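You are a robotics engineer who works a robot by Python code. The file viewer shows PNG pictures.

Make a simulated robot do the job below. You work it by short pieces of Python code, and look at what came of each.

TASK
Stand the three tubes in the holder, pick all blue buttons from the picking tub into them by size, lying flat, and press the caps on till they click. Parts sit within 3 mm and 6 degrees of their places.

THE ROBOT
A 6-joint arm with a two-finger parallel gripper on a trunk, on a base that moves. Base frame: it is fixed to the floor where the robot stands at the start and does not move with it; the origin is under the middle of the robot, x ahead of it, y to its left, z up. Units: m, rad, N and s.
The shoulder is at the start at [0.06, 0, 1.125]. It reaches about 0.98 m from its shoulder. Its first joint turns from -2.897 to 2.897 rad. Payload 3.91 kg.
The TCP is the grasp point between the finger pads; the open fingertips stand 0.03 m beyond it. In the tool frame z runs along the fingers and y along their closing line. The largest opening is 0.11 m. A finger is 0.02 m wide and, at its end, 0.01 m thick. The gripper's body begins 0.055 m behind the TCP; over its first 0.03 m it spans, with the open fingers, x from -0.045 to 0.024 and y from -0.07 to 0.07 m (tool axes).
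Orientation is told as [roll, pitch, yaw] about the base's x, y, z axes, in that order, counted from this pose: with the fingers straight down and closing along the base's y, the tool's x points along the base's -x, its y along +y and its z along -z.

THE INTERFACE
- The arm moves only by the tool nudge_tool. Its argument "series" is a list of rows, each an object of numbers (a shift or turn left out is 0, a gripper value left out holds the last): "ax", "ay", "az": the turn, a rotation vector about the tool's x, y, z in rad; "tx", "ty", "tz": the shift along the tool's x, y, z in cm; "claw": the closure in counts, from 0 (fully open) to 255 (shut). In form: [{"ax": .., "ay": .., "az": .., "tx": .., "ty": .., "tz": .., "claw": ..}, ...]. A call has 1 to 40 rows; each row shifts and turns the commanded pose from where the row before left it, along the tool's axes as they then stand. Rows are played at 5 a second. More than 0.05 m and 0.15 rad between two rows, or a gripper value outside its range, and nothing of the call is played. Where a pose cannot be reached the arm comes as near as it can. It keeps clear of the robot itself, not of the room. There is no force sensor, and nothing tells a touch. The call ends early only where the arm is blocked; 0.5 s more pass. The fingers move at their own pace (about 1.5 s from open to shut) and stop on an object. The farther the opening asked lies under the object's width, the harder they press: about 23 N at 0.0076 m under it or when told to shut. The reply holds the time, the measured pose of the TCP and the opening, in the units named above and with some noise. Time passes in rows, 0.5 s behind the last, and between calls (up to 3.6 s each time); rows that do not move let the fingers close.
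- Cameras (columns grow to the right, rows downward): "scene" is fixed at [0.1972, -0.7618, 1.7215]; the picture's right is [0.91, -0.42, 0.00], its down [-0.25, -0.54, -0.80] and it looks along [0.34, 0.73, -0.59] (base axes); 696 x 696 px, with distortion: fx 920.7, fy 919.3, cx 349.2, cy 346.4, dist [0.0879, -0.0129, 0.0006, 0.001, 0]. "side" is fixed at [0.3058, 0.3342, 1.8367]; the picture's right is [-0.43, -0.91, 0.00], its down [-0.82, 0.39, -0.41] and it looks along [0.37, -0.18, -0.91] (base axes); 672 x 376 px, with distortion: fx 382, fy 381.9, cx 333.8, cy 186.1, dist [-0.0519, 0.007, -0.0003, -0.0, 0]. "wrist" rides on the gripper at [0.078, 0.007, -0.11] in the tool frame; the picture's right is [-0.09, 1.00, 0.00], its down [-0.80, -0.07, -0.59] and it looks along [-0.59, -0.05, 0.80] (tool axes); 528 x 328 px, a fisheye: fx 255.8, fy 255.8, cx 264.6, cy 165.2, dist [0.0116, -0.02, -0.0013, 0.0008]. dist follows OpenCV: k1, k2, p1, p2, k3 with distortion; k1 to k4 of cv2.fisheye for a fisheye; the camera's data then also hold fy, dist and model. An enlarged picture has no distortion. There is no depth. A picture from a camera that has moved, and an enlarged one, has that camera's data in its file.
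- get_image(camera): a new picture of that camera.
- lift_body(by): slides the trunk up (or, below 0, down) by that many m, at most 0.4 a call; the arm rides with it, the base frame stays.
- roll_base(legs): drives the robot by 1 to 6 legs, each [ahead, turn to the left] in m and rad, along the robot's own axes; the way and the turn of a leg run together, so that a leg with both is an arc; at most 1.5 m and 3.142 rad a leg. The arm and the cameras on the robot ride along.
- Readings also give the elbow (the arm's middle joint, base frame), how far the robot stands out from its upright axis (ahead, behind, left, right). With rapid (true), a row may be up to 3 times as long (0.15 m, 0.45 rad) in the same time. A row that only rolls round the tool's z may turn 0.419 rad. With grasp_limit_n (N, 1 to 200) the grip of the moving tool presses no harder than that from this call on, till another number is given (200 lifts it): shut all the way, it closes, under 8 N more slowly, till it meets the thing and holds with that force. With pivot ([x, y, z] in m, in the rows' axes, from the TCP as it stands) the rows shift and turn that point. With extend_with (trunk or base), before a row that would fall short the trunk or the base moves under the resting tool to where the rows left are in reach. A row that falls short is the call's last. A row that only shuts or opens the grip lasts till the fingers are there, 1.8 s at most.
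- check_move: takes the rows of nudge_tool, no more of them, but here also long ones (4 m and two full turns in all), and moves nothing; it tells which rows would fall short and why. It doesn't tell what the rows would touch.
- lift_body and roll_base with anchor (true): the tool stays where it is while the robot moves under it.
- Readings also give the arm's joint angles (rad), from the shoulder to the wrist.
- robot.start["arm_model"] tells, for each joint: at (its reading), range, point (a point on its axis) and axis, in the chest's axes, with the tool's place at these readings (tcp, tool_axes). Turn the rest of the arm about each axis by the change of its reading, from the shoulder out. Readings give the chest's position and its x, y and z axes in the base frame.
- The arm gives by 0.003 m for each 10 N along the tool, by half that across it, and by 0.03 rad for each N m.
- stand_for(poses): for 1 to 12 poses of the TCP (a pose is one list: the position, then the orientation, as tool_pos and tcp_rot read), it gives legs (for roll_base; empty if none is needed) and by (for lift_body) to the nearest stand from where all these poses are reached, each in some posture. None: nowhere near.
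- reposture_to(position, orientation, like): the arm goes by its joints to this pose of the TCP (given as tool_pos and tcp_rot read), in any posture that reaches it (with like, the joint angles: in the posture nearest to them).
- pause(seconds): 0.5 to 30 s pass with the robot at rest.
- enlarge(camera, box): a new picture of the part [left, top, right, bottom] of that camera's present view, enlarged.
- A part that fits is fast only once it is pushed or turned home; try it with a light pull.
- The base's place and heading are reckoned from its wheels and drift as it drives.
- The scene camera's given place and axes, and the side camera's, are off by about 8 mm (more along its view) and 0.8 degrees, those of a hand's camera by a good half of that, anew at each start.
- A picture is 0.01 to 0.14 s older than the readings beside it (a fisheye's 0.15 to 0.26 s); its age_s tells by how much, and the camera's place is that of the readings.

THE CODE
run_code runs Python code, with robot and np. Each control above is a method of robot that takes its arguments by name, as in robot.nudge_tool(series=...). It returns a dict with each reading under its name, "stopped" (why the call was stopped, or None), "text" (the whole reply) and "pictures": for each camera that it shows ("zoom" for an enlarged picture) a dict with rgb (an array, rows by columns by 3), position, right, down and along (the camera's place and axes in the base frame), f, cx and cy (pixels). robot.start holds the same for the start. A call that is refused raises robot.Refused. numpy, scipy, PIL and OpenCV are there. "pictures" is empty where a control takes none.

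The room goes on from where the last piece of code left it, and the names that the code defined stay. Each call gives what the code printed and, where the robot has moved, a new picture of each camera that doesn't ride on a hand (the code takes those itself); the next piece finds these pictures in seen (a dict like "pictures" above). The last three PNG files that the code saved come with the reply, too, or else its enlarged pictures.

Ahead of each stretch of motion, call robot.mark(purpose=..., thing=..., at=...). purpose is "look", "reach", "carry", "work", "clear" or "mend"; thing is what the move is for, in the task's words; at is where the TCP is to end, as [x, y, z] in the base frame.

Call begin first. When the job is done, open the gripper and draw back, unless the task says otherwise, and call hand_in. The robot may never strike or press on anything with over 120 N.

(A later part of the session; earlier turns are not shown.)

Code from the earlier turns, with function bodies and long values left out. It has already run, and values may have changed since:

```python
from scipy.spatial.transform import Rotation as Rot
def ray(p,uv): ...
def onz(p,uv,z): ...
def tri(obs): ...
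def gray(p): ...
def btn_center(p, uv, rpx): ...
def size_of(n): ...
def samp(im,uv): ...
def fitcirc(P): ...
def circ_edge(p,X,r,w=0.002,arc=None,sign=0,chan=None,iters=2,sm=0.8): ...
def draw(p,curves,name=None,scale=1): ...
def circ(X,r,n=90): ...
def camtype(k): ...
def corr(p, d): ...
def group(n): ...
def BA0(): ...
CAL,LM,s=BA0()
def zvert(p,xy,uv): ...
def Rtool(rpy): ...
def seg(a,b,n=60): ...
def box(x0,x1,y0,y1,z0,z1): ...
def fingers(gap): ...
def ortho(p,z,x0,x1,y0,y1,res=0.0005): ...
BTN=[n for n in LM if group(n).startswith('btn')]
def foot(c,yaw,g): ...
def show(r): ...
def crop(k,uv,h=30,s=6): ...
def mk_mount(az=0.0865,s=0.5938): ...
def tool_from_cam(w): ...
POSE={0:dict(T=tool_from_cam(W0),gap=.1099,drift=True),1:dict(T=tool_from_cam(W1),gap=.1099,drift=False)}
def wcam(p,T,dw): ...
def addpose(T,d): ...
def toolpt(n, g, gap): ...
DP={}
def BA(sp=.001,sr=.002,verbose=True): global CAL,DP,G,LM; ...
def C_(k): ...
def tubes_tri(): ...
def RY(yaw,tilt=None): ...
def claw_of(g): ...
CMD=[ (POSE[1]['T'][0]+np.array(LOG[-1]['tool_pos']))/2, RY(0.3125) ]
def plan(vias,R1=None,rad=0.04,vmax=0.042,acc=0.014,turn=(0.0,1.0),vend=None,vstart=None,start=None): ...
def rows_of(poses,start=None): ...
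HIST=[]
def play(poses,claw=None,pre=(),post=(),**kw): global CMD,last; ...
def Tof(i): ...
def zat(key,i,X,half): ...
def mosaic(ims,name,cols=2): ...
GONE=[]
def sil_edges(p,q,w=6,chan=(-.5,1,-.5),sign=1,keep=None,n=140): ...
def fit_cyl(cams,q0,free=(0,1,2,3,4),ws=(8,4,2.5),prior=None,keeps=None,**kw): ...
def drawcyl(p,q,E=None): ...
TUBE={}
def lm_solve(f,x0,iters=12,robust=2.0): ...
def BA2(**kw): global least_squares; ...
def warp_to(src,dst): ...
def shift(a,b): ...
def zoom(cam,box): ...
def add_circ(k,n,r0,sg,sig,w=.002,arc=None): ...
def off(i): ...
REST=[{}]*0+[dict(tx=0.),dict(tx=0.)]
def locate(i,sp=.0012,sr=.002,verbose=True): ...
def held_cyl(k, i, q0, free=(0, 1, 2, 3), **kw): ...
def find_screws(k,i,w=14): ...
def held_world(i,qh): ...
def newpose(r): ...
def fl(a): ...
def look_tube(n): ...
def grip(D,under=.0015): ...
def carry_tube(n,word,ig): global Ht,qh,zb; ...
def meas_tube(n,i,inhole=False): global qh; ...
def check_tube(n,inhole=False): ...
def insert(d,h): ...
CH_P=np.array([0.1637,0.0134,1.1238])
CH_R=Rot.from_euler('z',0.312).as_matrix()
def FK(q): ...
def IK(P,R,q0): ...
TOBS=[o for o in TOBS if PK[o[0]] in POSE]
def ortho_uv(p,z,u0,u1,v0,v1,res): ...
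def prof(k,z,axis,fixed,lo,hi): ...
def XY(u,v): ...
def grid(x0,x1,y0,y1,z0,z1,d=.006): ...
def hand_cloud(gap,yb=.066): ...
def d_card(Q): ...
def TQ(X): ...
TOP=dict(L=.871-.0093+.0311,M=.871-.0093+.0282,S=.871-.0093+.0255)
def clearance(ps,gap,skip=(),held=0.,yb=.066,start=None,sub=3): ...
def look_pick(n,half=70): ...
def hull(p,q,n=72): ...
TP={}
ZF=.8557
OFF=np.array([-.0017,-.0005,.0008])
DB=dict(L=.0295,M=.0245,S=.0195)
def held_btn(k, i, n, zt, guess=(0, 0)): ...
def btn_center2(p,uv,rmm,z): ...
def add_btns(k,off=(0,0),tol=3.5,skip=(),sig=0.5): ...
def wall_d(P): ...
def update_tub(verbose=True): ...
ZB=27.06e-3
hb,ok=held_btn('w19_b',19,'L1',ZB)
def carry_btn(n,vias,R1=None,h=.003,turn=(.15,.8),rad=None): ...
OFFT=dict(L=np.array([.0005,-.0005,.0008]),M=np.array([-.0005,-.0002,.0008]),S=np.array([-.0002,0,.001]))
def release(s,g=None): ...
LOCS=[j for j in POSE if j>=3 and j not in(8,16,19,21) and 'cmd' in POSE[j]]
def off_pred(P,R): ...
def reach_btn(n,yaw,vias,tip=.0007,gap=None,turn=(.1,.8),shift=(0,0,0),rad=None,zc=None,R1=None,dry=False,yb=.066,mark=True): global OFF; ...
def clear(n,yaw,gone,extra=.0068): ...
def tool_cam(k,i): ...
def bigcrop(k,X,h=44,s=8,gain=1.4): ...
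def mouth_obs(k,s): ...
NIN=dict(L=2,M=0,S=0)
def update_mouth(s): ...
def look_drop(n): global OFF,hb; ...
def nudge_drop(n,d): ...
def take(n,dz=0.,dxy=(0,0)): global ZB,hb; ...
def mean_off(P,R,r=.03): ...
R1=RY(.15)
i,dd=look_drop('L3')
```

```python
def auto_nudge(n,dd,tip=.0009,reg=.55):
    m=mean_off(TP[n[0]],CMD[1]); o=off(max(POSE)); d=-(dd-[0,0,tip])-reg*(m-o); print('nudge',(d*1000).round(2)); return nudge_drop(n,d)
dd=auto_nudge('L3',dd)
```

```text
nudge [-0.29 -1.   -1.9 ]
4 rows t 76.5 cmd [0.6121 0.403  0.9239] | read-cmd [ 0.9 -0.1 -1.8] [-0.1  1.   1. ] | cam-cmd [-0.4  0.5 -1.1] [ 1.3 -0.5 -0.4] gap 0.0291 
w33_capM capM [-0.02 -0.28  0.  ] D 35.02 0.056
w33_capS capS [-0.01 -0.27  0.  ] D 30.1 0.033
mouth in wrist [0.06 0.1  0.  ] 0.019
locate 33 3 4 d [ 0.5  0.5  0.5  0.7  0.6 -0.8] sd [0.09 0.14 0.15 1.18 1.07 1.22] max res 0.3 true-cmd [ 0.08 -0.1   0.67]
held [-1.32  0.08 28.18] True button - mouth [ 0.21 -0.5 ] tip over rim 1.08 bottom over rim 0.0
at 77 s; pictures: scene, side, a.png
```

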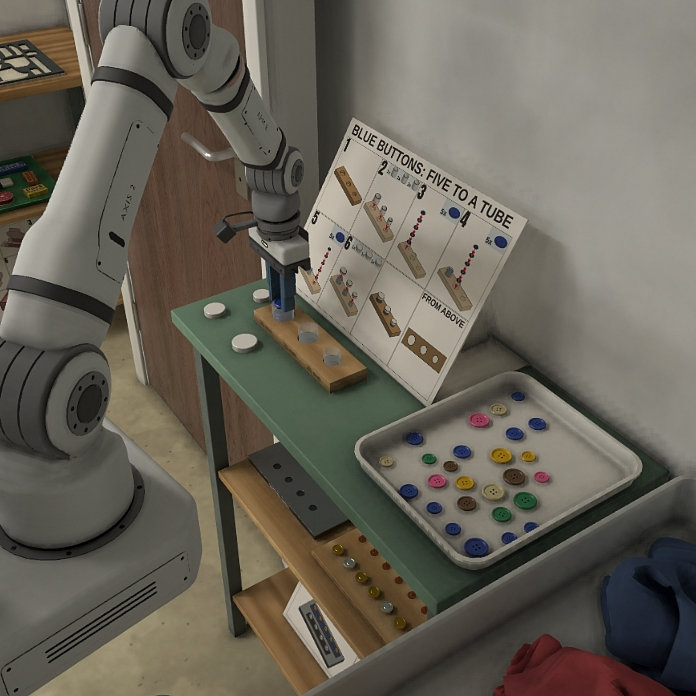

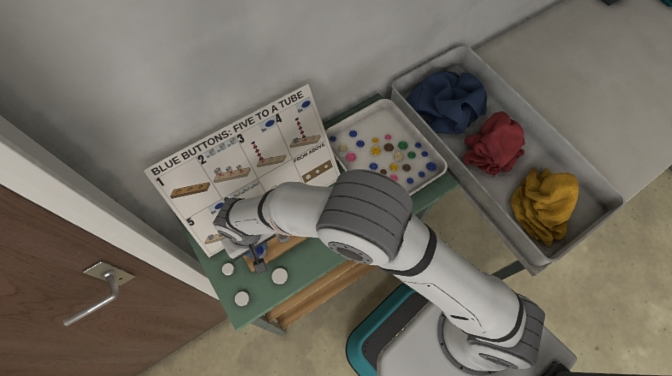

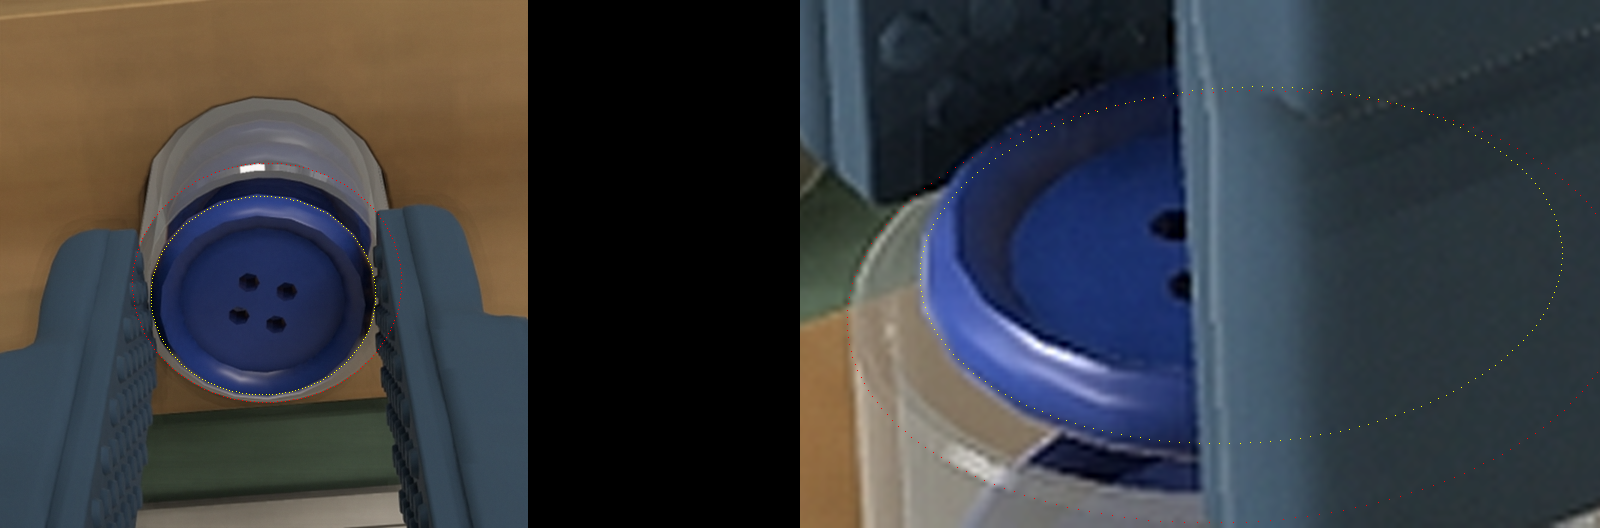

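```python
i=release('L'); NIN['L']=4
```

```text
2 rows t 77.3 cmd [0.6121 0.403  0.9239] | read-cmd [ 1.  -0.  -2.1] [-0.1  1.   1. ] | cam-cmd [-0.4  0.6 -1.5] [ 0.9 -0.3 -0.3] gap 0.0369
at 77 s; pictures: scene, side, a.png
```

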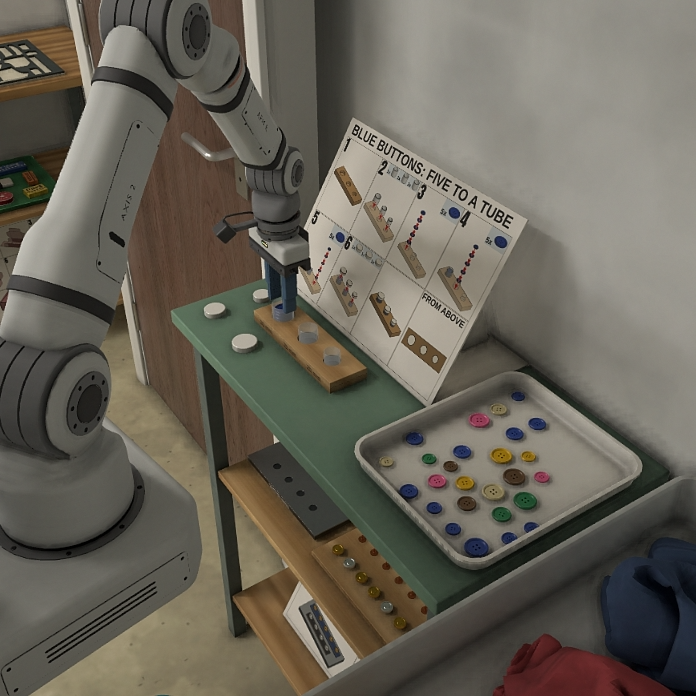

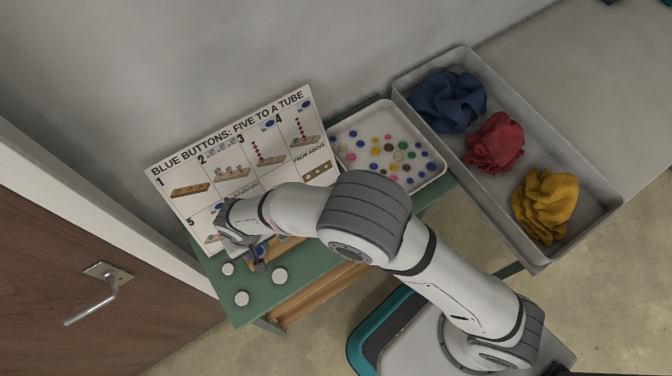

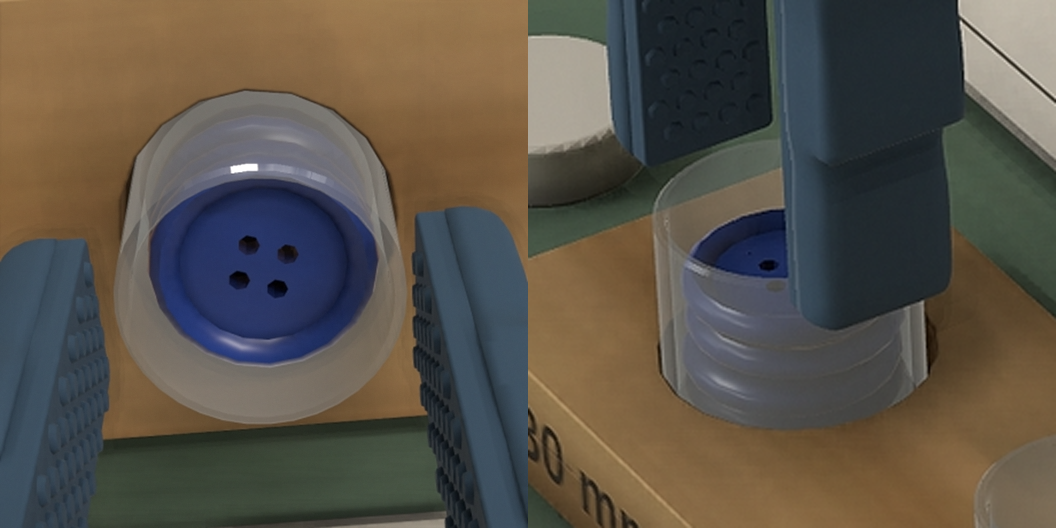

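```python
for y in (85,92,98,105): print(y,end=' '); reach_btn('L4',np.radians(y),[],dry=True,turn=(.1,.85),tip=.001)
i=reach_btn('L4',np.radians(94),[],turn=(.1,.85),tip=.0010)
TP['L'][:2]=update_mouth('L')
```

```text
85 20 {'reach': -0.0, 'elbow': 1, 'roll': 1, 'card': 66.7, 'wall': 205.0, 'arm-card': 145.1, 'tub': 0.7, 'btn': 5.4} OFF [-0.6 -0.4  0.5]
92 20 {'reach': -0.0, 'elbow': 1, 'roll': 1, 'card': 66.8, 'wall': 203.7, 'arm-card': 145.1, 'tub': 0.7, 'btn': 5.0} OFF [-0.6 -0.4  0.5]
98 21 {'reach': -0.0, 'elbow': 1, 'roll': 0.92, 'card': 66.7, 'wall': 202.8, 'arm-card': 145.0, 'tub': 0.7, 'btn': 4.1} OFF [-0.6 -0.4  0.5]
105 21 {'reach': -0.0, 'elbow': 1, 'roll': 0.8, 'card': 66.8, 'wall': 201.8, 'arm-card': 145.1, 'tub': 0.7, 'btn': 3.5} OFF [-0.6 -0.4  0.5]
20 {'reach': -0.0, 'elbow': 1, 'roll': 0.99, 'card': 66.8, 'wall': 203.4, 'arm-card': 145.1, 'tub': 0.7, 'btn': 4.7} OFF [-0.6 -0.4  0.5]
Traceback (most recent call last):
  File "code65", line 3, in <module>
    i=reach_btn('L4',np.radians(94),[],turn=(.1,.85),tip=.0010)
  File "code51", line 14, in reach_btn
    assert cl['card']>8 and cl['wall']>8 and cl['tub']>1 and cl['btn']>1 and cl['reach']>-1
           ^^^^^^^^^^^^^^^^^^^^^^^^^^^^^^^^^^^^^^^^^^^^^^^^^^^^^^^^^^^^^^^^^^^^^^^^^^^^^^^^
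AssertionError
at 77 s; pictures: none, as the robot has not moved
```

```python
def hand_cloud(gap,yb=.066):
    f=np.vstack([grid(-.0105,.0105,gap/2,gap/2+.0108,.006,.03,.003),grid(-.0105,.0105,gap/2,gap/2+.016,-.055,.006,.004)]); f=np.vstack([f,f*[1,-1,1]])
    cyl=np.vstack([circ([0,0,z],.042,40) for z in np.linspace(-.17,-.11,8)])
    return dict(f=f,body=np.vstack([grid(-.045,.024,-yb,yb,-.11,-.055),cyl]),cam=grid(.055,.105,-.018,.032,-.145,-.088))
def clearance(ps,gap,skip=(),held=0.,yb=.066,start=None,sub=3):
    H=hand_cloud(gap,yb); out={}; q=last['joint angles']; prev=start or CMD
    def upd(k,v): out[k]=min(out.get(k,1),float(v))
    for P1,R1 in ps:
        q,e=IK(P1,R1,q); upd('reach',-e); upd('roll',3.0-abs(q[6]))
        for t in np.linspace(0,1,sub+1)[1:]:
            P=prev[0]+(P1-prev[0])*t+OFF; R=Rot.from_rotvec(Rot.from_matrix(R1@prev[1].T).as_rotvec()*t).as_matrix()@prev[1]
            F=H['f']@R.T+P; B=TQ(np.vstack([H['body'],H['cam']])@R.T+P)
            upd('card',d_card(np.vstack([B,TQ(F)])).min()); upd('wall',.925-B[:,0].max())
            wc=P+R@[0,0,-.205]; sh=CH_P+CH_R@[.06,0,0]; az=np.arctan2(wc[1]-sh[1],wc[0]-sh[0]); el=sh+.4016*np.array([np.sin(q[1]+.094)*np.cos(az),np.sin(q[1]+.094)*np.sin(az),np.cos(q[1]+.094)])
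            upd('arm-card',d_card(TQ(seg(wc,el,20))).min()-.05)
            if held: F=np.vstack([F,circ([0,0,.031],held/2,24)@R.T+P])
            for n in 'LMS':
                if 'tube'+n not in skip: upd('tubes',np.hypot(np.maximum(np.linalg.norm(F[:,:2]-LM['h'+n][:2],axis=1)-TUBE[n][4]-.001,0),np.maximum(F[:,2]-TOP[n],0)).min())
            w=wall_d(F[:,:2])+.003*np.clip((F[:,2]-ZF)/.0213,0,1); upd('tub',np.hypot(np.maximum(np.abs(w+.004)-.004,0),np.maximum(F[:,2]-.877,0)).min())
            for m in BTN:
                if m not in GONE and m not in skip: upd('btn',np.hypot(np.maximum(np.linalg.norm(F[:,:2]-LM[m][:2],axis=1)-DB[size_of(m)]/2,0),np.maximum(F[:,2]-.861,0)).min())
        prev=(P1,R1)
    return {k:(round(v*1000,1) if k not in('elbow','roll') else round(v,2)) for k,v in out.items()}
i=reach_btn('L4',np.radians(94),[],turn=(.1,.85),tip=.0010)
TP['L'][:2]=update_mouth('L')
```

```text
20 {'reach': -0.0, 'roll': 0.99, 'card': 66.8, 'wall': 203.4, 'arm-card': 145.1, 'tub': 3.3, 'btn': 4.7} OFF [-0.6 -0.4  0.5]
22 rows t 81.8 cmd [ 0.651  -0.1359  0.8862] | read-cmd [-0.  -0.8 -0.8] [-1.1  1.9 -0.6] | cam-cmd [ 0.1 -0.6 -0.4] [-0.6 -0.6 -2.8] gap 0.0369 
locate 35 4 2 d [-0.5  0.9  0.5 -2.4 -3.2 -0.8] sd [0.08 0.17 0.25 1.21 1.68 1.57] max res 1.2 true-cmd [-1.08  0.47  0.96]
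L4 in tool [ 0.84 -0.35 28.64] tip above ZF 1.49
mouth L moved [0.11 0.13] 0.24
at 82 s; pictures: scene, side, a.png, b.png
```

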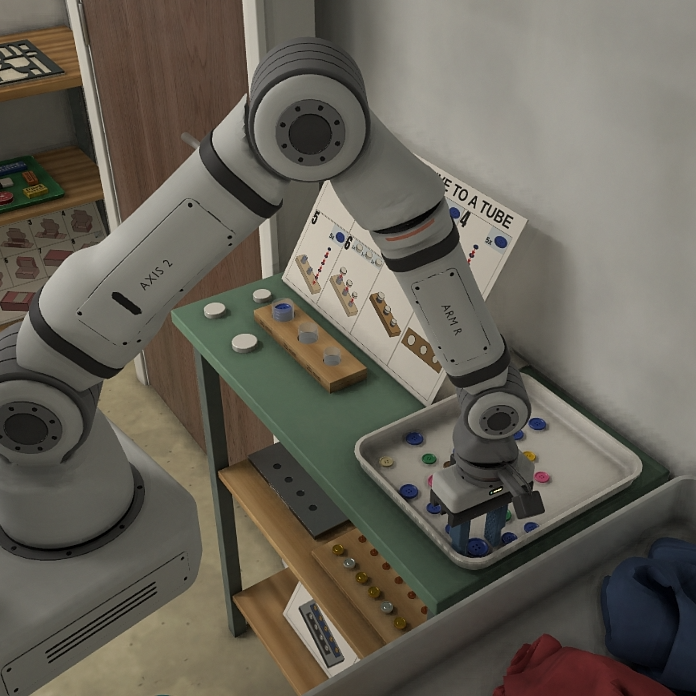

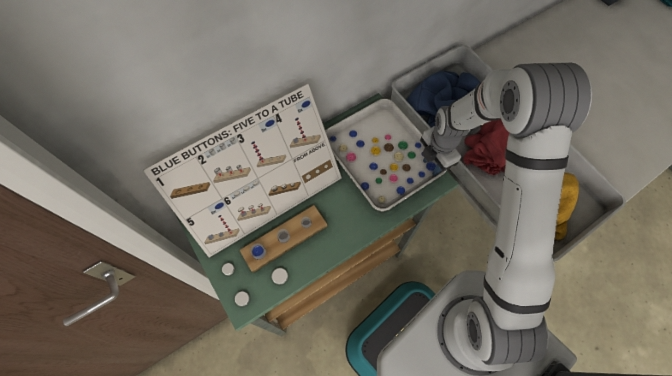

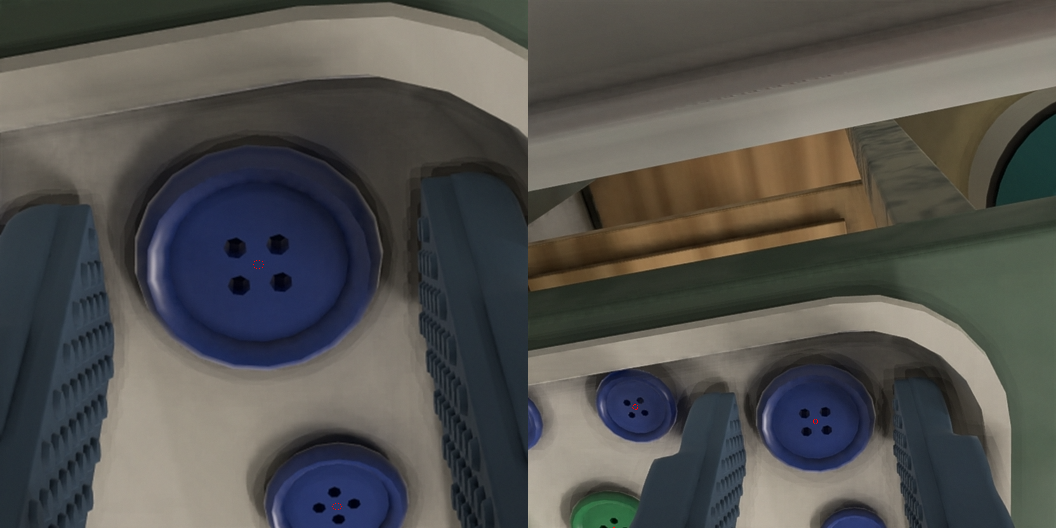

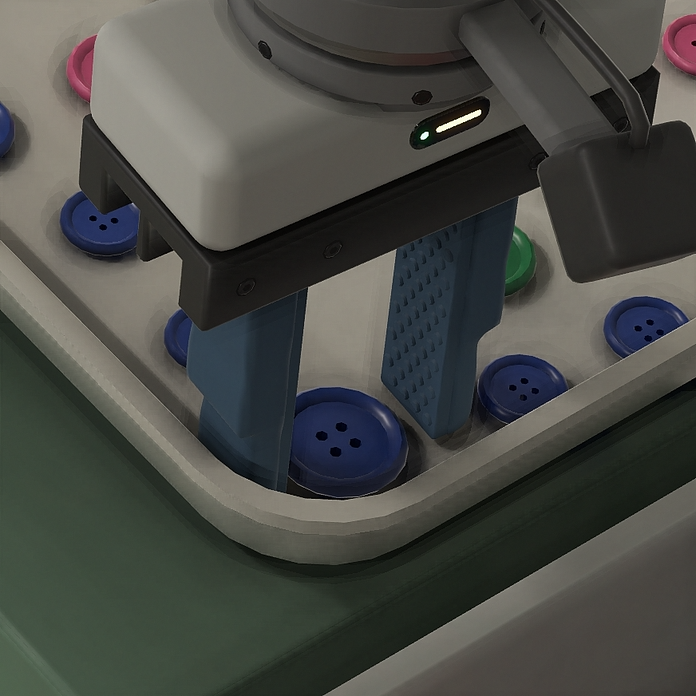

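```python
take('L4',dz=-.0007)
R1=RY(.15); OFFT['L']=mean_off(TP['L'],R1); print(OFFT['L']*1000)
r=carry_btn('L4',[],R1=R1,h=.0022,turn=(.15,.85)); update_tub(); i,dd=look_drop('L4'); LOCS.append(i)
```

```text
3 rows t 82.8 cmd [ 0.651  -0.1359  0.8855] | read-cmd [ 0.3 -0.8 -0.3] [-1.1  1.9 -0.6] | cam-cmd [ 0.5 -0.6  0.1] [-0.6 -0.2 -2.8] gap 0.0288 
locate 36 1 2 d [-0.8  0.8  1.6 -2.3 -0.3 -0.4] sd [0.29 0.39 0.57 1.66 1.67 1.95] max res 1.1 true-cmd [-1.45  0.37  2.08]
held [ 0.69  0.1  29.05] True tip above floor 1.91
[-0.21955223 -0.20413838  0.35540067]
20 {'reach': -0.0, 'roll': 0.99, 'card': 64.0, 'wall': 203.7, 'arm-card': 142.4, 'tubes': 24.6, 'tub': 6.9, 'btn': 8.4}
22 rows t 87.3 cmd [0.6143 0.4041 0.9254] | read-cmd [ 2.1 -0.3 -0.6] [ 2.3 -1.7  2. ] | cam-cmd [-0.5 -0.1  0.7] [ 1.2 -2.1 -0.9] gap 0.0288 
tub shift [ 0.    0.   -0.04] seen 25 moved {} unseen []
w37_capS capS [-0.56  0.19  0.  ] D 30.03 0.039
mouth in wrist [-0.37  0.21  0.  ] 0.023
locate 37 2 4 d [ 0.2 -0.1  1.4  1.  -3.4 -0.5] sd [0.11 0.15 0.17 1.35 1.24 1.43] max res 1.1 true-cmd [-0.06 -0.33  1.71]
held [ 0.61  0.07 29.05] True button - mouth [ 0.4  -0.06] tip over rim 3.55 bottom over rim 1.6
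at 87 s; pictures: scene, side, a.png
```

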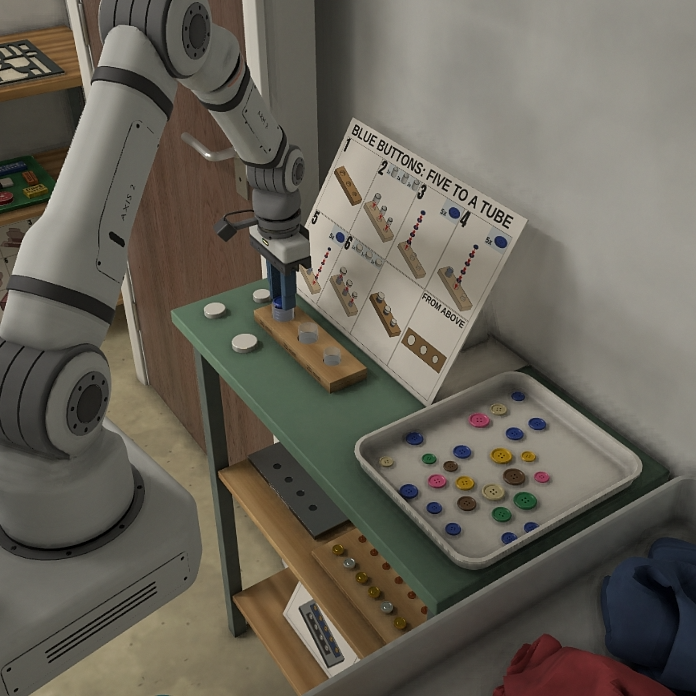

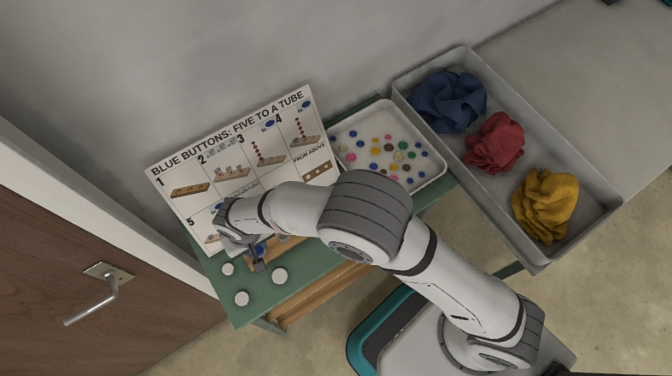

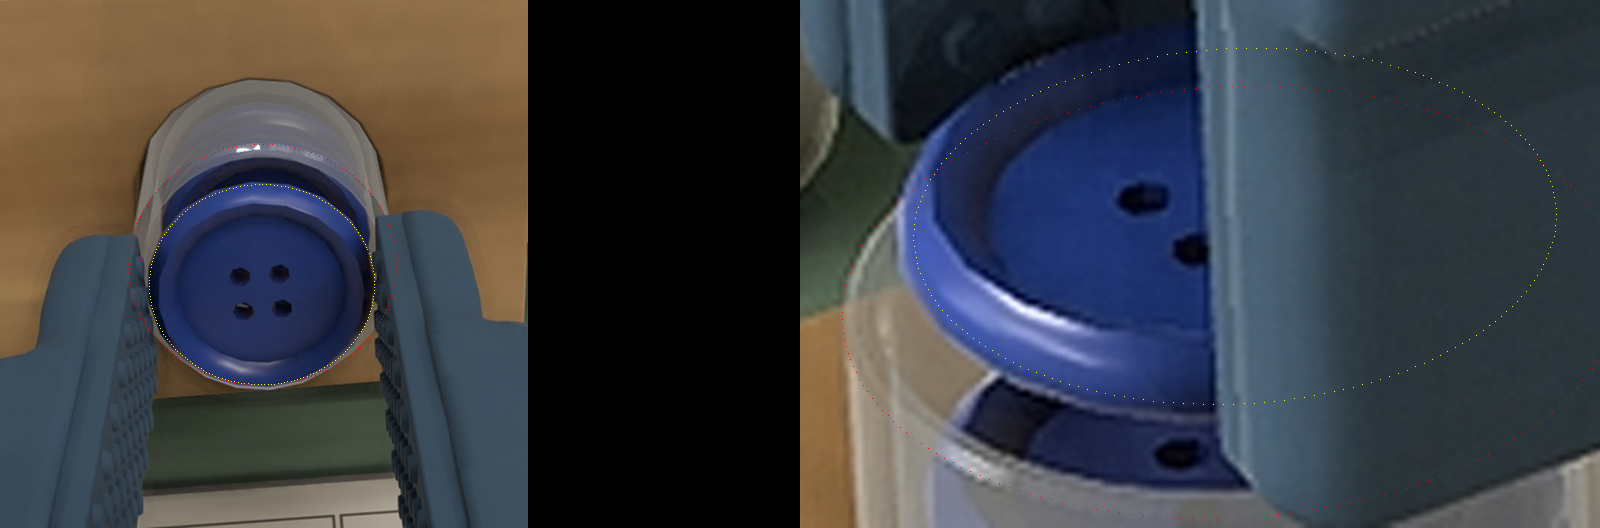

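```python
i=release('L',g=DB['M']+.0105); NIN['L']=5
```

```text
2 rows t 88.4 cmd [0.6143 0.4041 0.9254] | read-cmd [ 2.3 -0.4 -0.8] [ 2.3 -1.7  2. ] | cam-cmd [-0.3 -0.1  0.6] [ 1.2 -2.  -0.8] gap 0.035
at 88 s; pictures: scene, side, a.png
```

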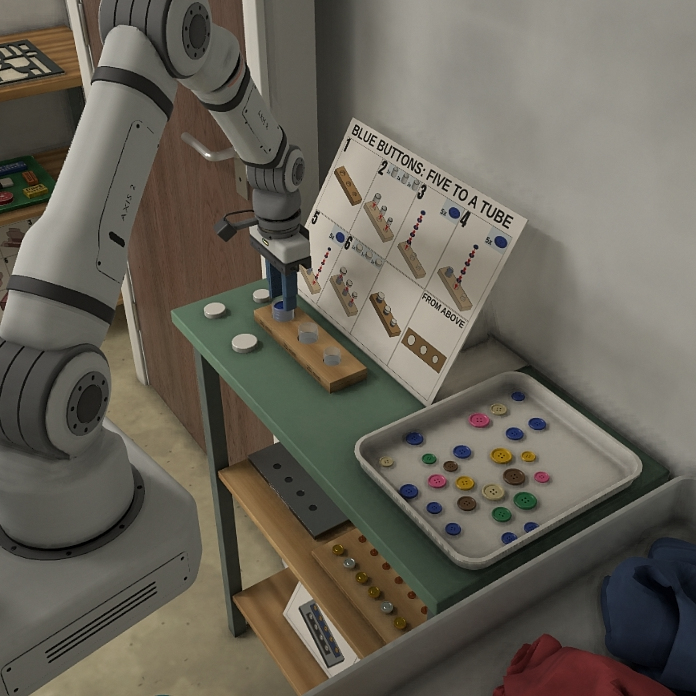

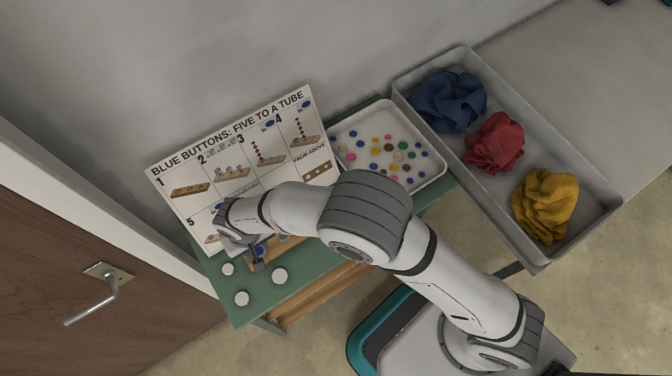

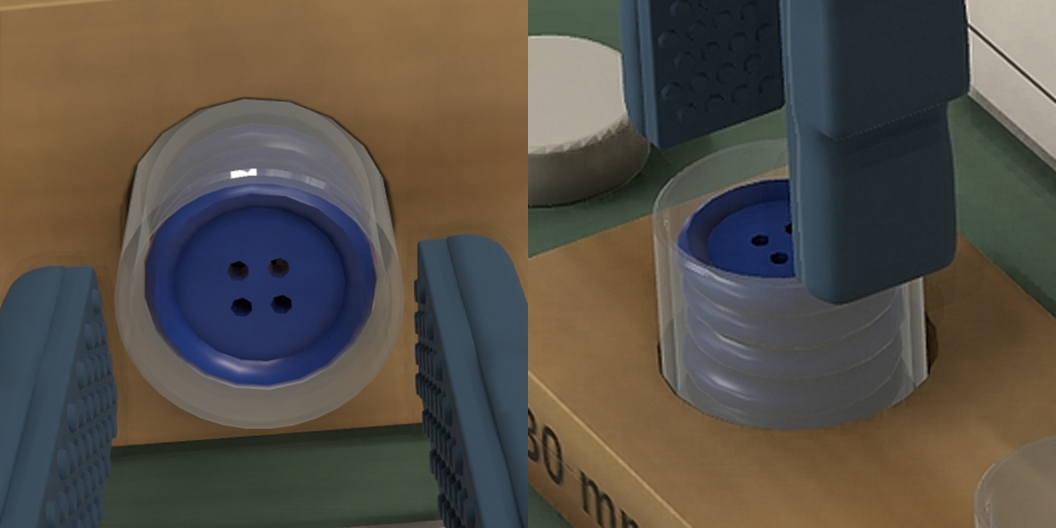

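```python
i=reach_btn('M3',0.15,[XY(.68,-.02)],tip=.0008,gap=DB['M']+.007)
TP['L'][:2]=update_mouth('L'); TP['M'][:2]=update_mouth('M')
```

```text
16 {'reach': -0.0, 'roll': 1, 'card': 36.3, 'wall': 165.3, 'arm-card': 114.1, 'tub': 36.7, 'btn': 10.1} OFF [-1.2  0.3  0.7]
18 rows t 92.1 cmd [0.7215 0.0157 0.8858] | read-cmd [ 0.1 -1.5 -0.1] [ 3.3 -1.5  2. ] | cam-cmd [-1.6 -1.8  0.8] [ 3.5 -2.1 -0.7] gap 0.0317 
locate 39 7 4 d [-0.2 -1.   0.7  1.  -1.   0.1] sd [0.07 0.06 0.15 1.38 0.98 1.16] max res 0.9 true-cmd [-1.4  -0.68  1.45]
M3 in tool [-0.27  0.8  29.09] tip above ZF 1.52
mouth L moved [ 0. -0.] 0.24
mouth M moved [-0.02  0.03] 0.25
at 92 s; pictures: scene, side, a.png, b.png
```

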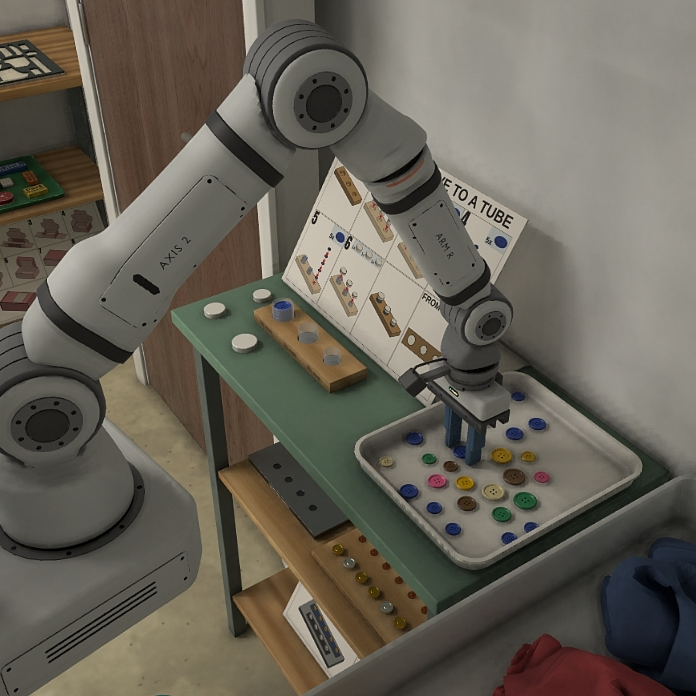

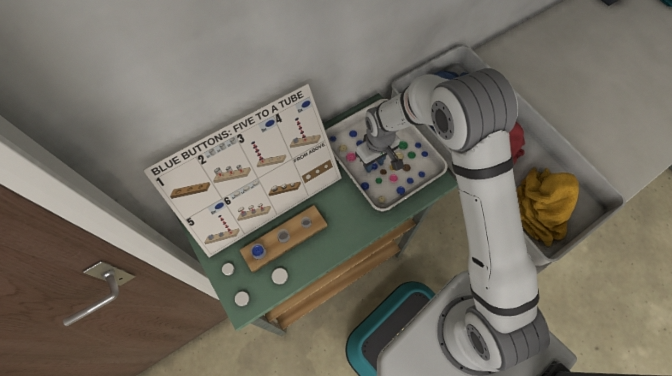

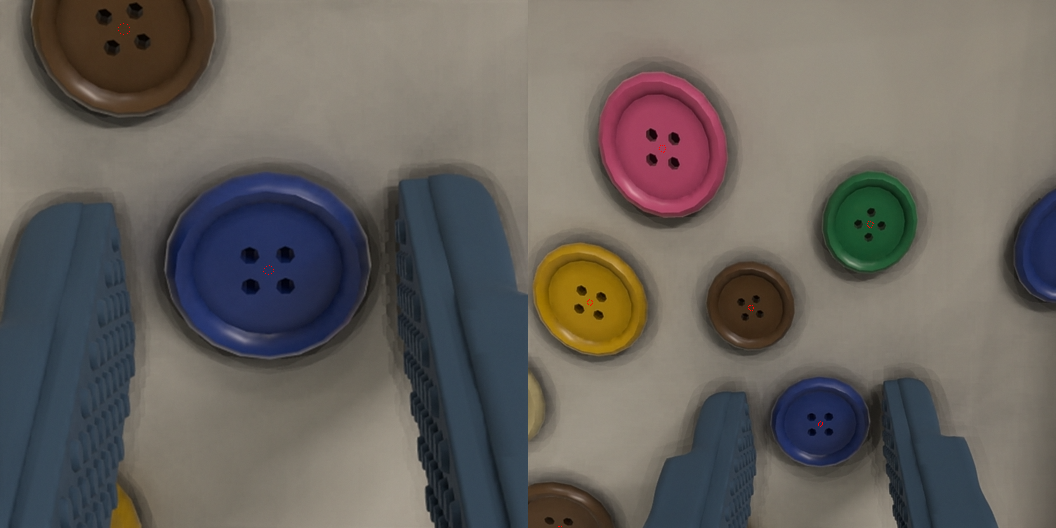

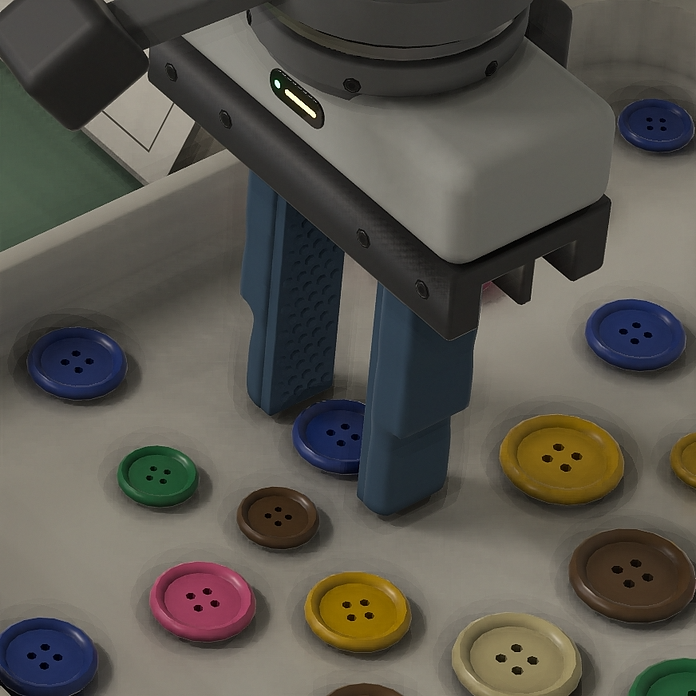

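```python
def settle_pick(n,tip=.0006,lo=.0001,hi=.00105,lat=.002):
    for it in range(2):
        T=Tof(max(POSE)); h=T[0][2]-.03-ZF; X=T[1].T@(LM[n]-T[0])
        if lo<=h<=hi and abs(X[1])<lat: return
        m=off_pred(LM[n],CMD[1]); o=off(max(POSE)); dxy=(LM[n]-T[0])[:2]*.5 if abs(X[1])>=lat else np.zeros(2)
        play([(CMD[0]+[dxy[0],dxy[1],(tip-h)*.9],CMD[1].copy())],post=REST); i=look_pick(n); LOCS.append(i)
settle_pick('M3')
take('M3')
OFFT['M']=off_pred(TP['M'],CMD[1]); print(OFFT['M']*1000)
r=carry_btn('M3',[XY(.68,-.02)],h=.0024); update_tub(); i,dd=look_drop('M3'); LOCS.append(i)
```

```text
3 rows t 92.8 cmd [0.7215 0.0157 0.8849] | read-cmd [ 0.4 -1.4  0.5] [ 3.3 -1.5  2. ] | cam-cmd [-1.3 -1.7  1.4] [ 3.5 -2.3 -0.9] gap 0.0317 
locate 40 7 4 d [ 0.3 -0.8  1.   0.3 -1.1 -0.1] sd [0.07 0.06 0.15 1.38 0.99 1.15] max res 0.9 true-cmd [-0.91 -0.55  1.75]
M3 in tool [ 0.24  0.78 28.56] tip above ZF 0.99
2 rows t 93.6 cmd [0.7215 0.0157 0.8849] | read-cmd [-0.2  0.4  0.8] [ 3.3 -1.5  2. ] | cam-cmd [-0.6  0.1 -1.2] [ 3.6 -2.3  0.9] gap 0.0247 
held [-0.3   0.1  28.56] True tip above floor 0.99
[-0.07988659 -0.06069362  0.78823436]
14 {'reach': -0.0, 'roll': 1, 'card': 36.6, 'wall': 165.3, 'arm-card': 114.6, 'tubes': 27.5, 'tub': 37.7, 'btn': 10.0}
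16 rows t 96.9 cmd [0.6264 0.3294 0.9219] | read-cmd [ 2.1 -0.4 -0.8] [-0.8 -1.1  1. ] | cam-cmd [-0.5 -0.7 -0.5] [-1.2 -3.5 -0.7] gap 0.0247 
tub shift [-0.    0.   -0.04] seen 24 moved {} unseen []
w42_capM capM [ 0.43 -0.79  0.  ] D 34.93 0.125
w42_capS capS [ 0.47 -0.73  0.  ] D 30.16 0.078
mouth in wrist [ 0.23 -0.52  0.  ] 0.021
locate 42 3 4 d [-0.   0.9 -0.7  1.4  2.9  0.8] sd [0.1  0.14 0.15 1.08 1.24 1.2 ] max res 0.5 true-cmd [-0.1   0.84  0.13]
held [-0.39  0.07 28.56] True button - mouth [0.05 0.9 ] tip over rim 1.74 bottom over rim 0.78
at 97 s; pictures: scene, side, b.png, a.png
```

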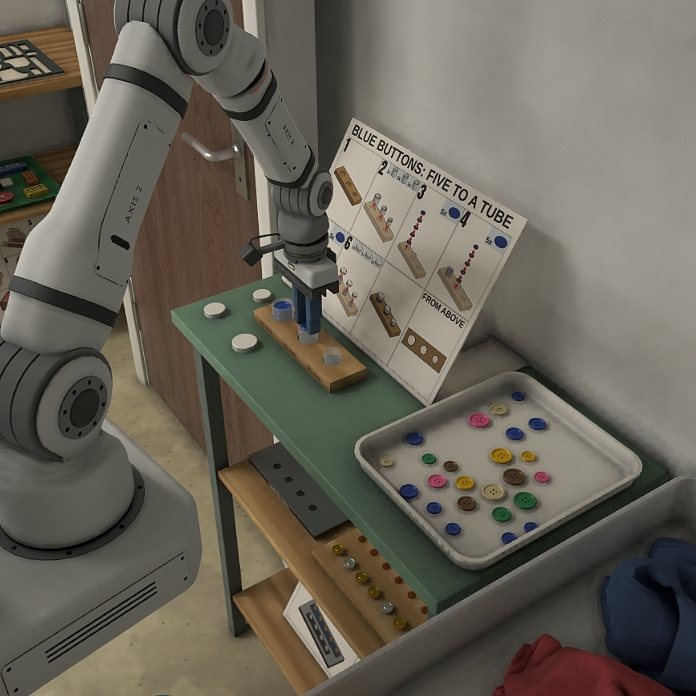

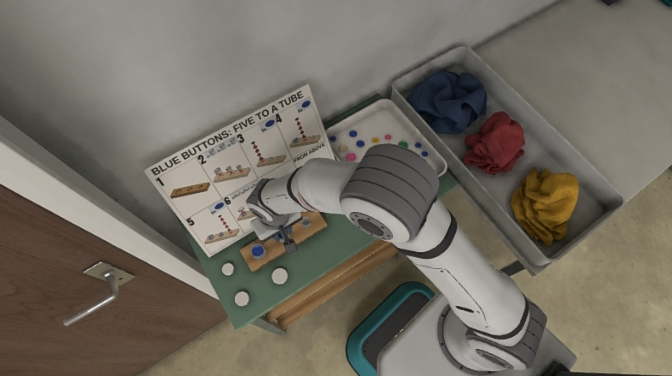

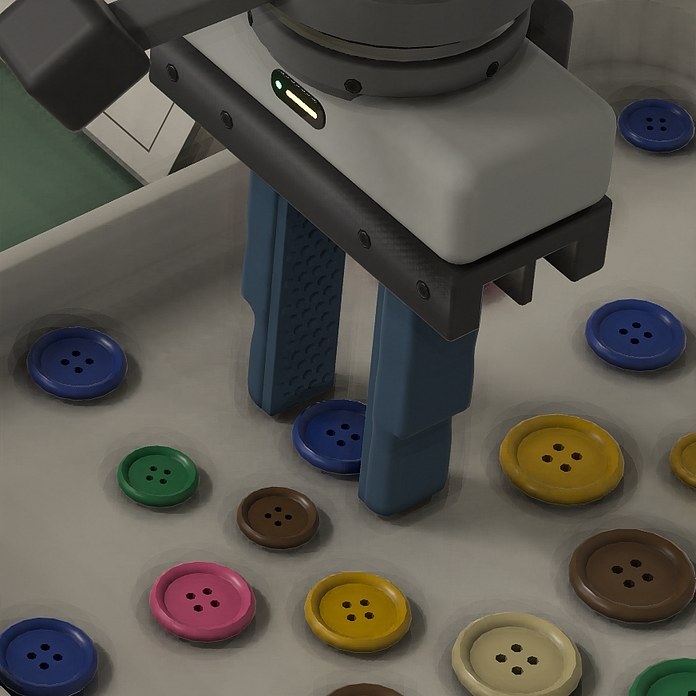

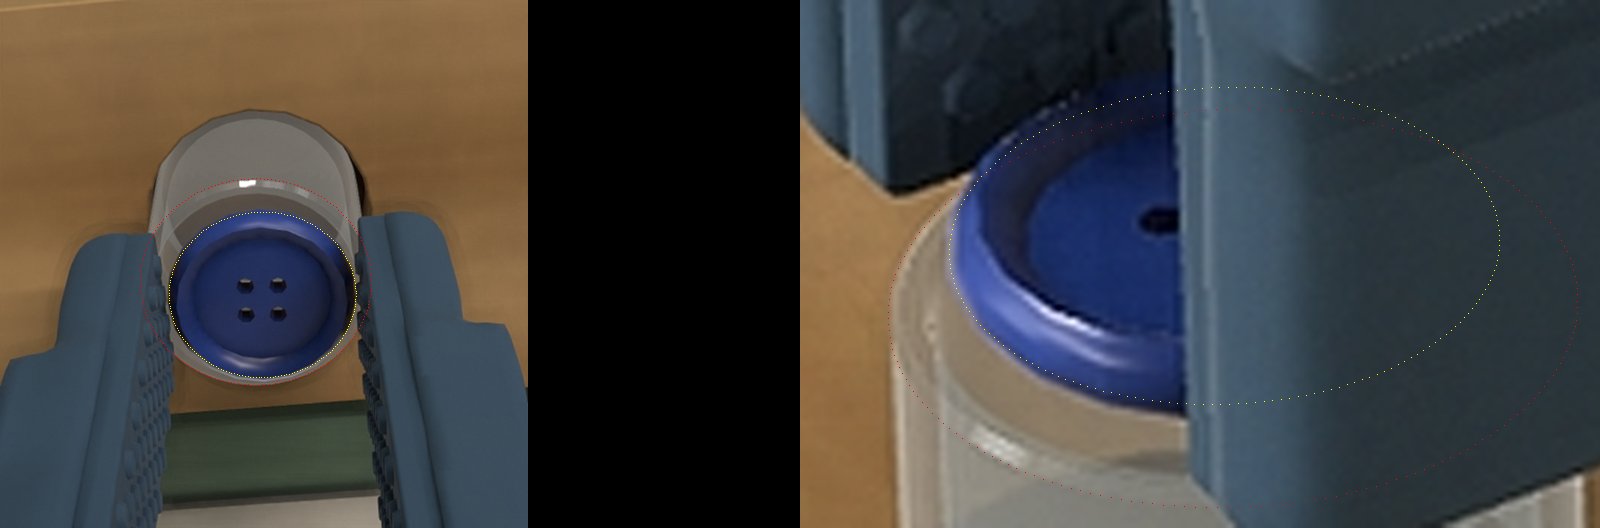

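```python
dd=auto_nudge('M3',dd,tip=.0008)
```

```text
nudge [-0.07 -0.44 -1.27]
4 rows t 97.8 cmd [0.6263 0.3289 0.9206] | read-cmd [ 0.3  1.1 -0.6] [-0.7 -2.1  1. ] | cam-cmd [-1.2  0.4 -0.7] [-1.2 -2.6 -1.3] gap 0.0247 
w43_capM capM [0.07 0.04 0.  ] D 34.94 0.139
w43_capS capS [0.05 0.01 0.  ] D 30.1 0.1
mouth in wrist [0.06 0.04 0.  ] 0.016
locate 43 3 4 d [-1.1  0.2  0.   0.4  0.3 -0.1] sd [0.1  0.14 0.15 1.06 1.19 1.19] max res 0.4 true-cmd [-1.22  0.12  0.82]
held [-0.37  0.07 28.56] True button - mouth [-1.07 -0.29] tip over rim 1.16 bottom over rim 0.2
at 98 s; pictures: scene, side, a.png
```

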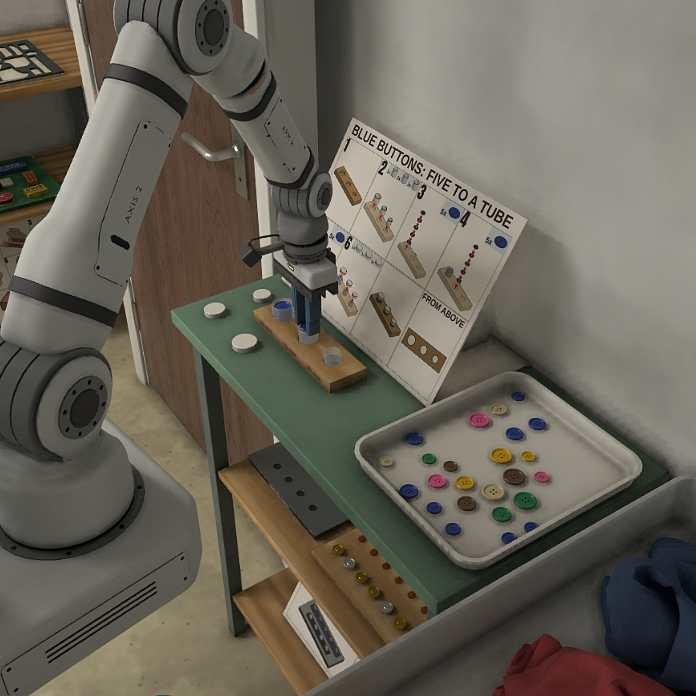

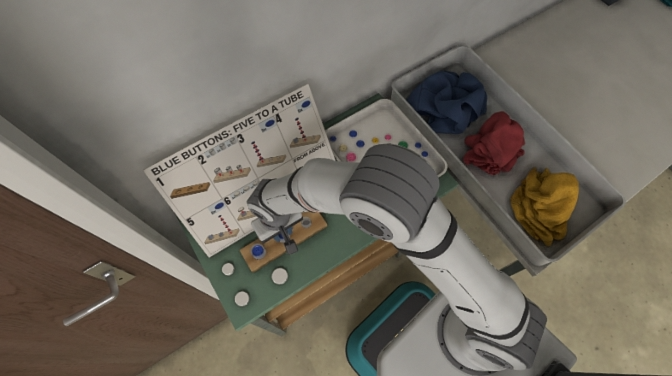

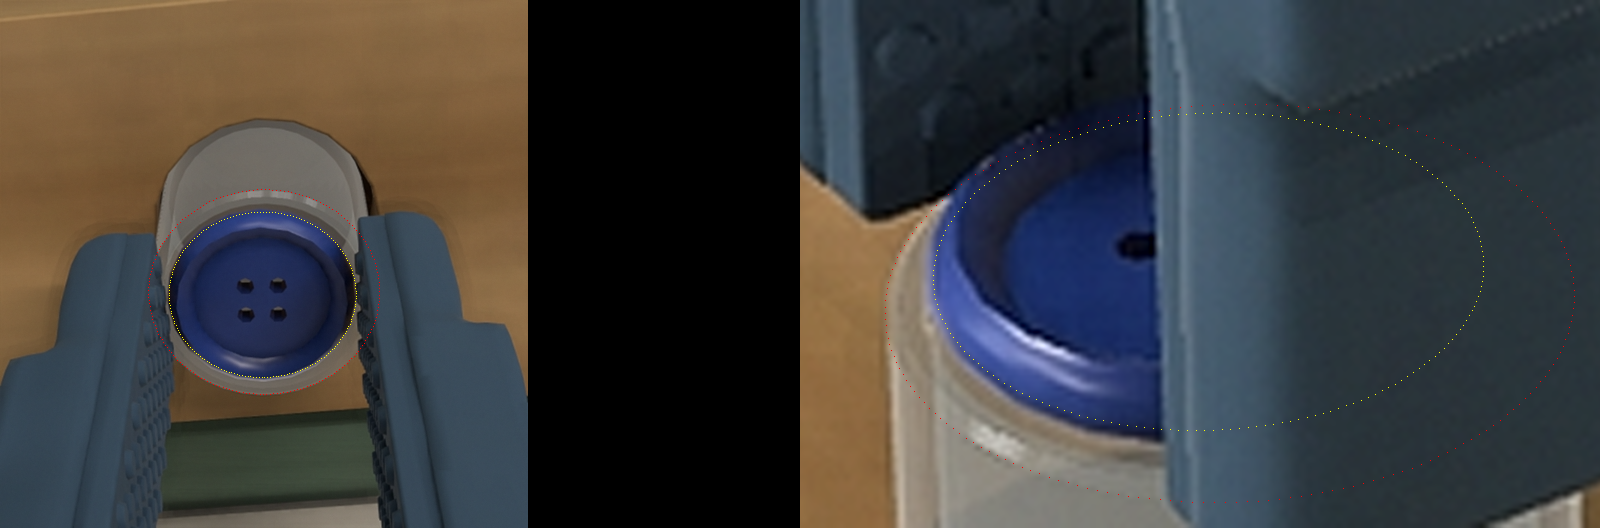

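```python
dd=nudge_drop('M3',[.0006,.0002,-.0001])
for h in HIST[-4:]:
    q,e=IK(h[0],h[1],h[6]); print(h[6],(q*1000).round(1)[[0,1,3,5]])
```

```text
4 rows t 98.7 cmd [0.6269 0.3291 0.9205] | read-cmd [ 0.1 -1.5  0.2] [ 1.1 -0.8  1. ] | cam-cmd [-1.3 -1.3 -0.5] [ 0.2 -0.8  0.1] gap 0.0247 
w44_capM capM [-0.02  0.5   0.  ] D 34.85 0.145
w44_capS capS [-0.02  0.45  0.  ] D 30.1 0.083
mouth in wrist [0.16 0.15 0.  ] 0.016
locate 44 3 4 d [-0.8 -0.3  0.  -0.8  0.2 -1.1] sd [0.1  0.14 0.15 1.06 1.2  1.2 ] max res 0.5 true-cmd [-0.85 -0.35  0.81]
held [-0.37  0.07 28.56] True button - mouth [-0.14 -0.56] tip over rim 1.05 bottom over rim 0.09
[0.349, 0.73, 0.0, 1.922, 0.007, 0.49, -0.194] [ 344.   724.5 1926.4  490.8]
[-0.318, 0.658, 0.0, 1.918, -0.003, 0.565, 0.48] [-321.1  652.4 1923.2  566.1]
[-0.318, 0.658, 0.0, 1.923, -0.002, 0.56, 0.48] [-320.4  654.4 1924.3  563. ]
[-0.316, 0.66, 0.0, 1.92, -0.002, 0.562, 0.478] [-320.   655.6 1922.2  563.9]
at 99 s; pictures: scene, side, a.png
```

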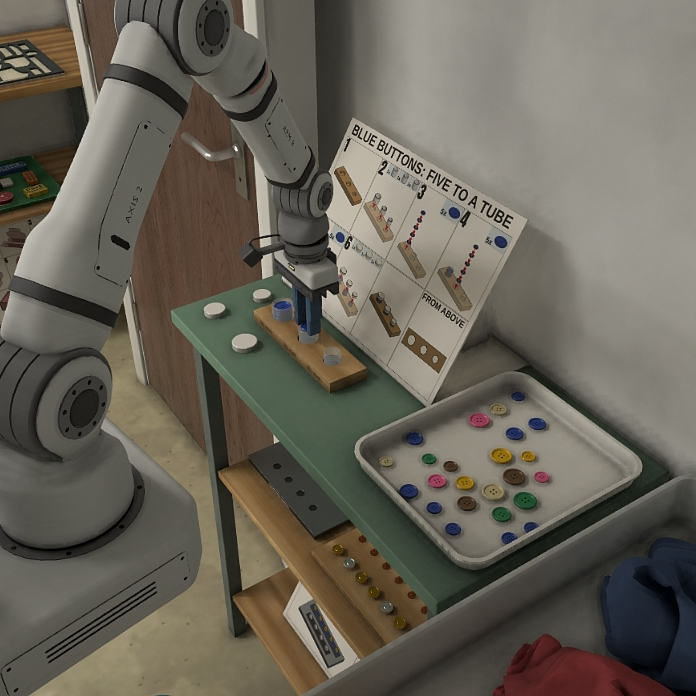

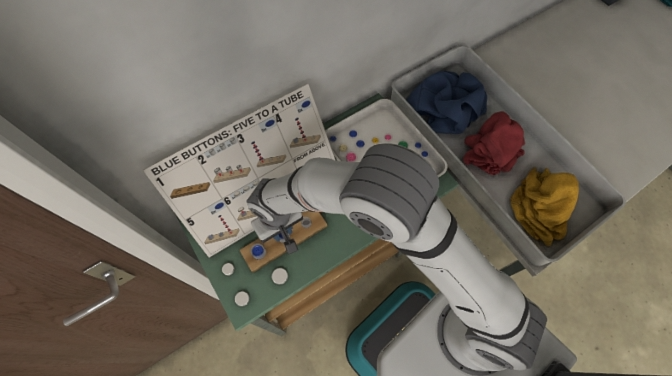

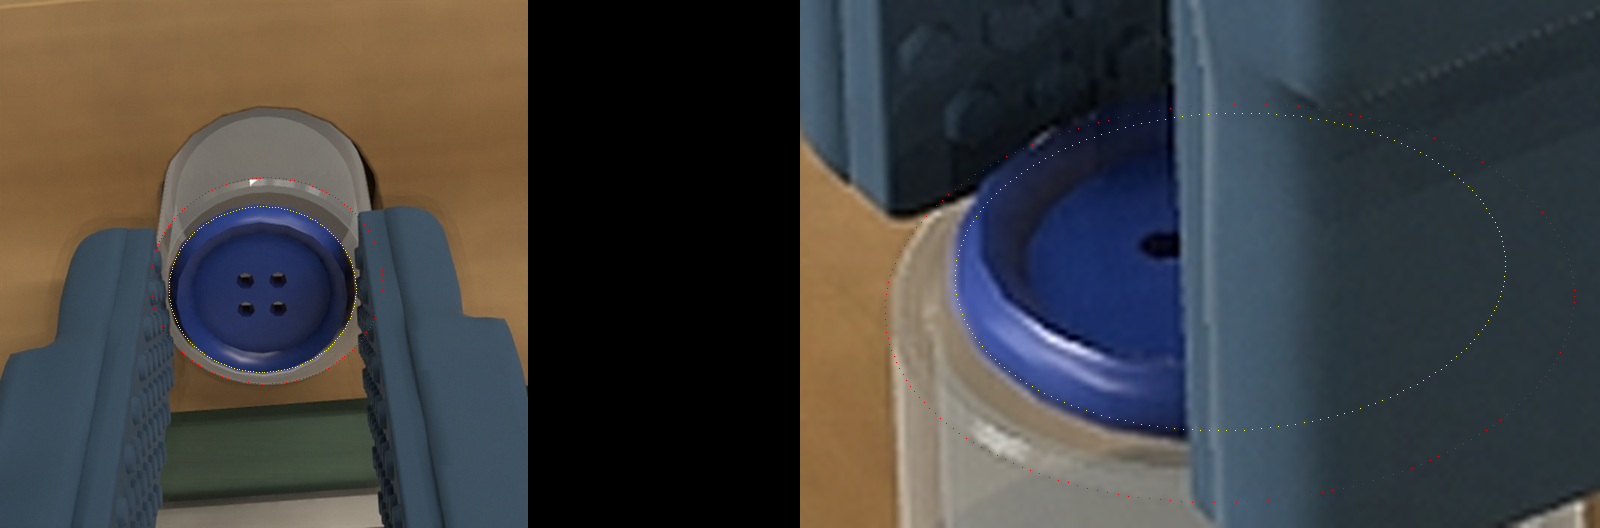

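```python
dd=nudge_drop('M3',[.0001,.0003,-.0005])
```

```text
4 rows t 99.6 cmd [0.627  0.3294 0.92  ] | read-cmd [ 0.6 -0.4 -0.2] [-0.8 -1.1  1. ] | cam-cmd [-0.3 -0.2 -0.2] [-0.8 -0.9  1.3] gap 0.0247 
w45_capM capM [-0.04  0.08  0.  ] D 34.93 0.125
w45_capS capS [-0.14  0.11  0.  ] D 30.07 0.074
mouth in wrist [0.15 0.19 0.  ] 0.013
locate 45 3 4 d [-0.5  0.2  0.6 -0.2  0.3 -1.3] sd [0.1  0.14 0.15 1.06 1.2  1.2 ] max res 0.5 true-cmd [-0.55  0.14  1.39]
held [-0.37  0.07 28.56] True button - mouth [0.26 0.22] tip over rim 1.12 bottom over rim 0.16
at 100 s; pictures: scene, side, a.png
```

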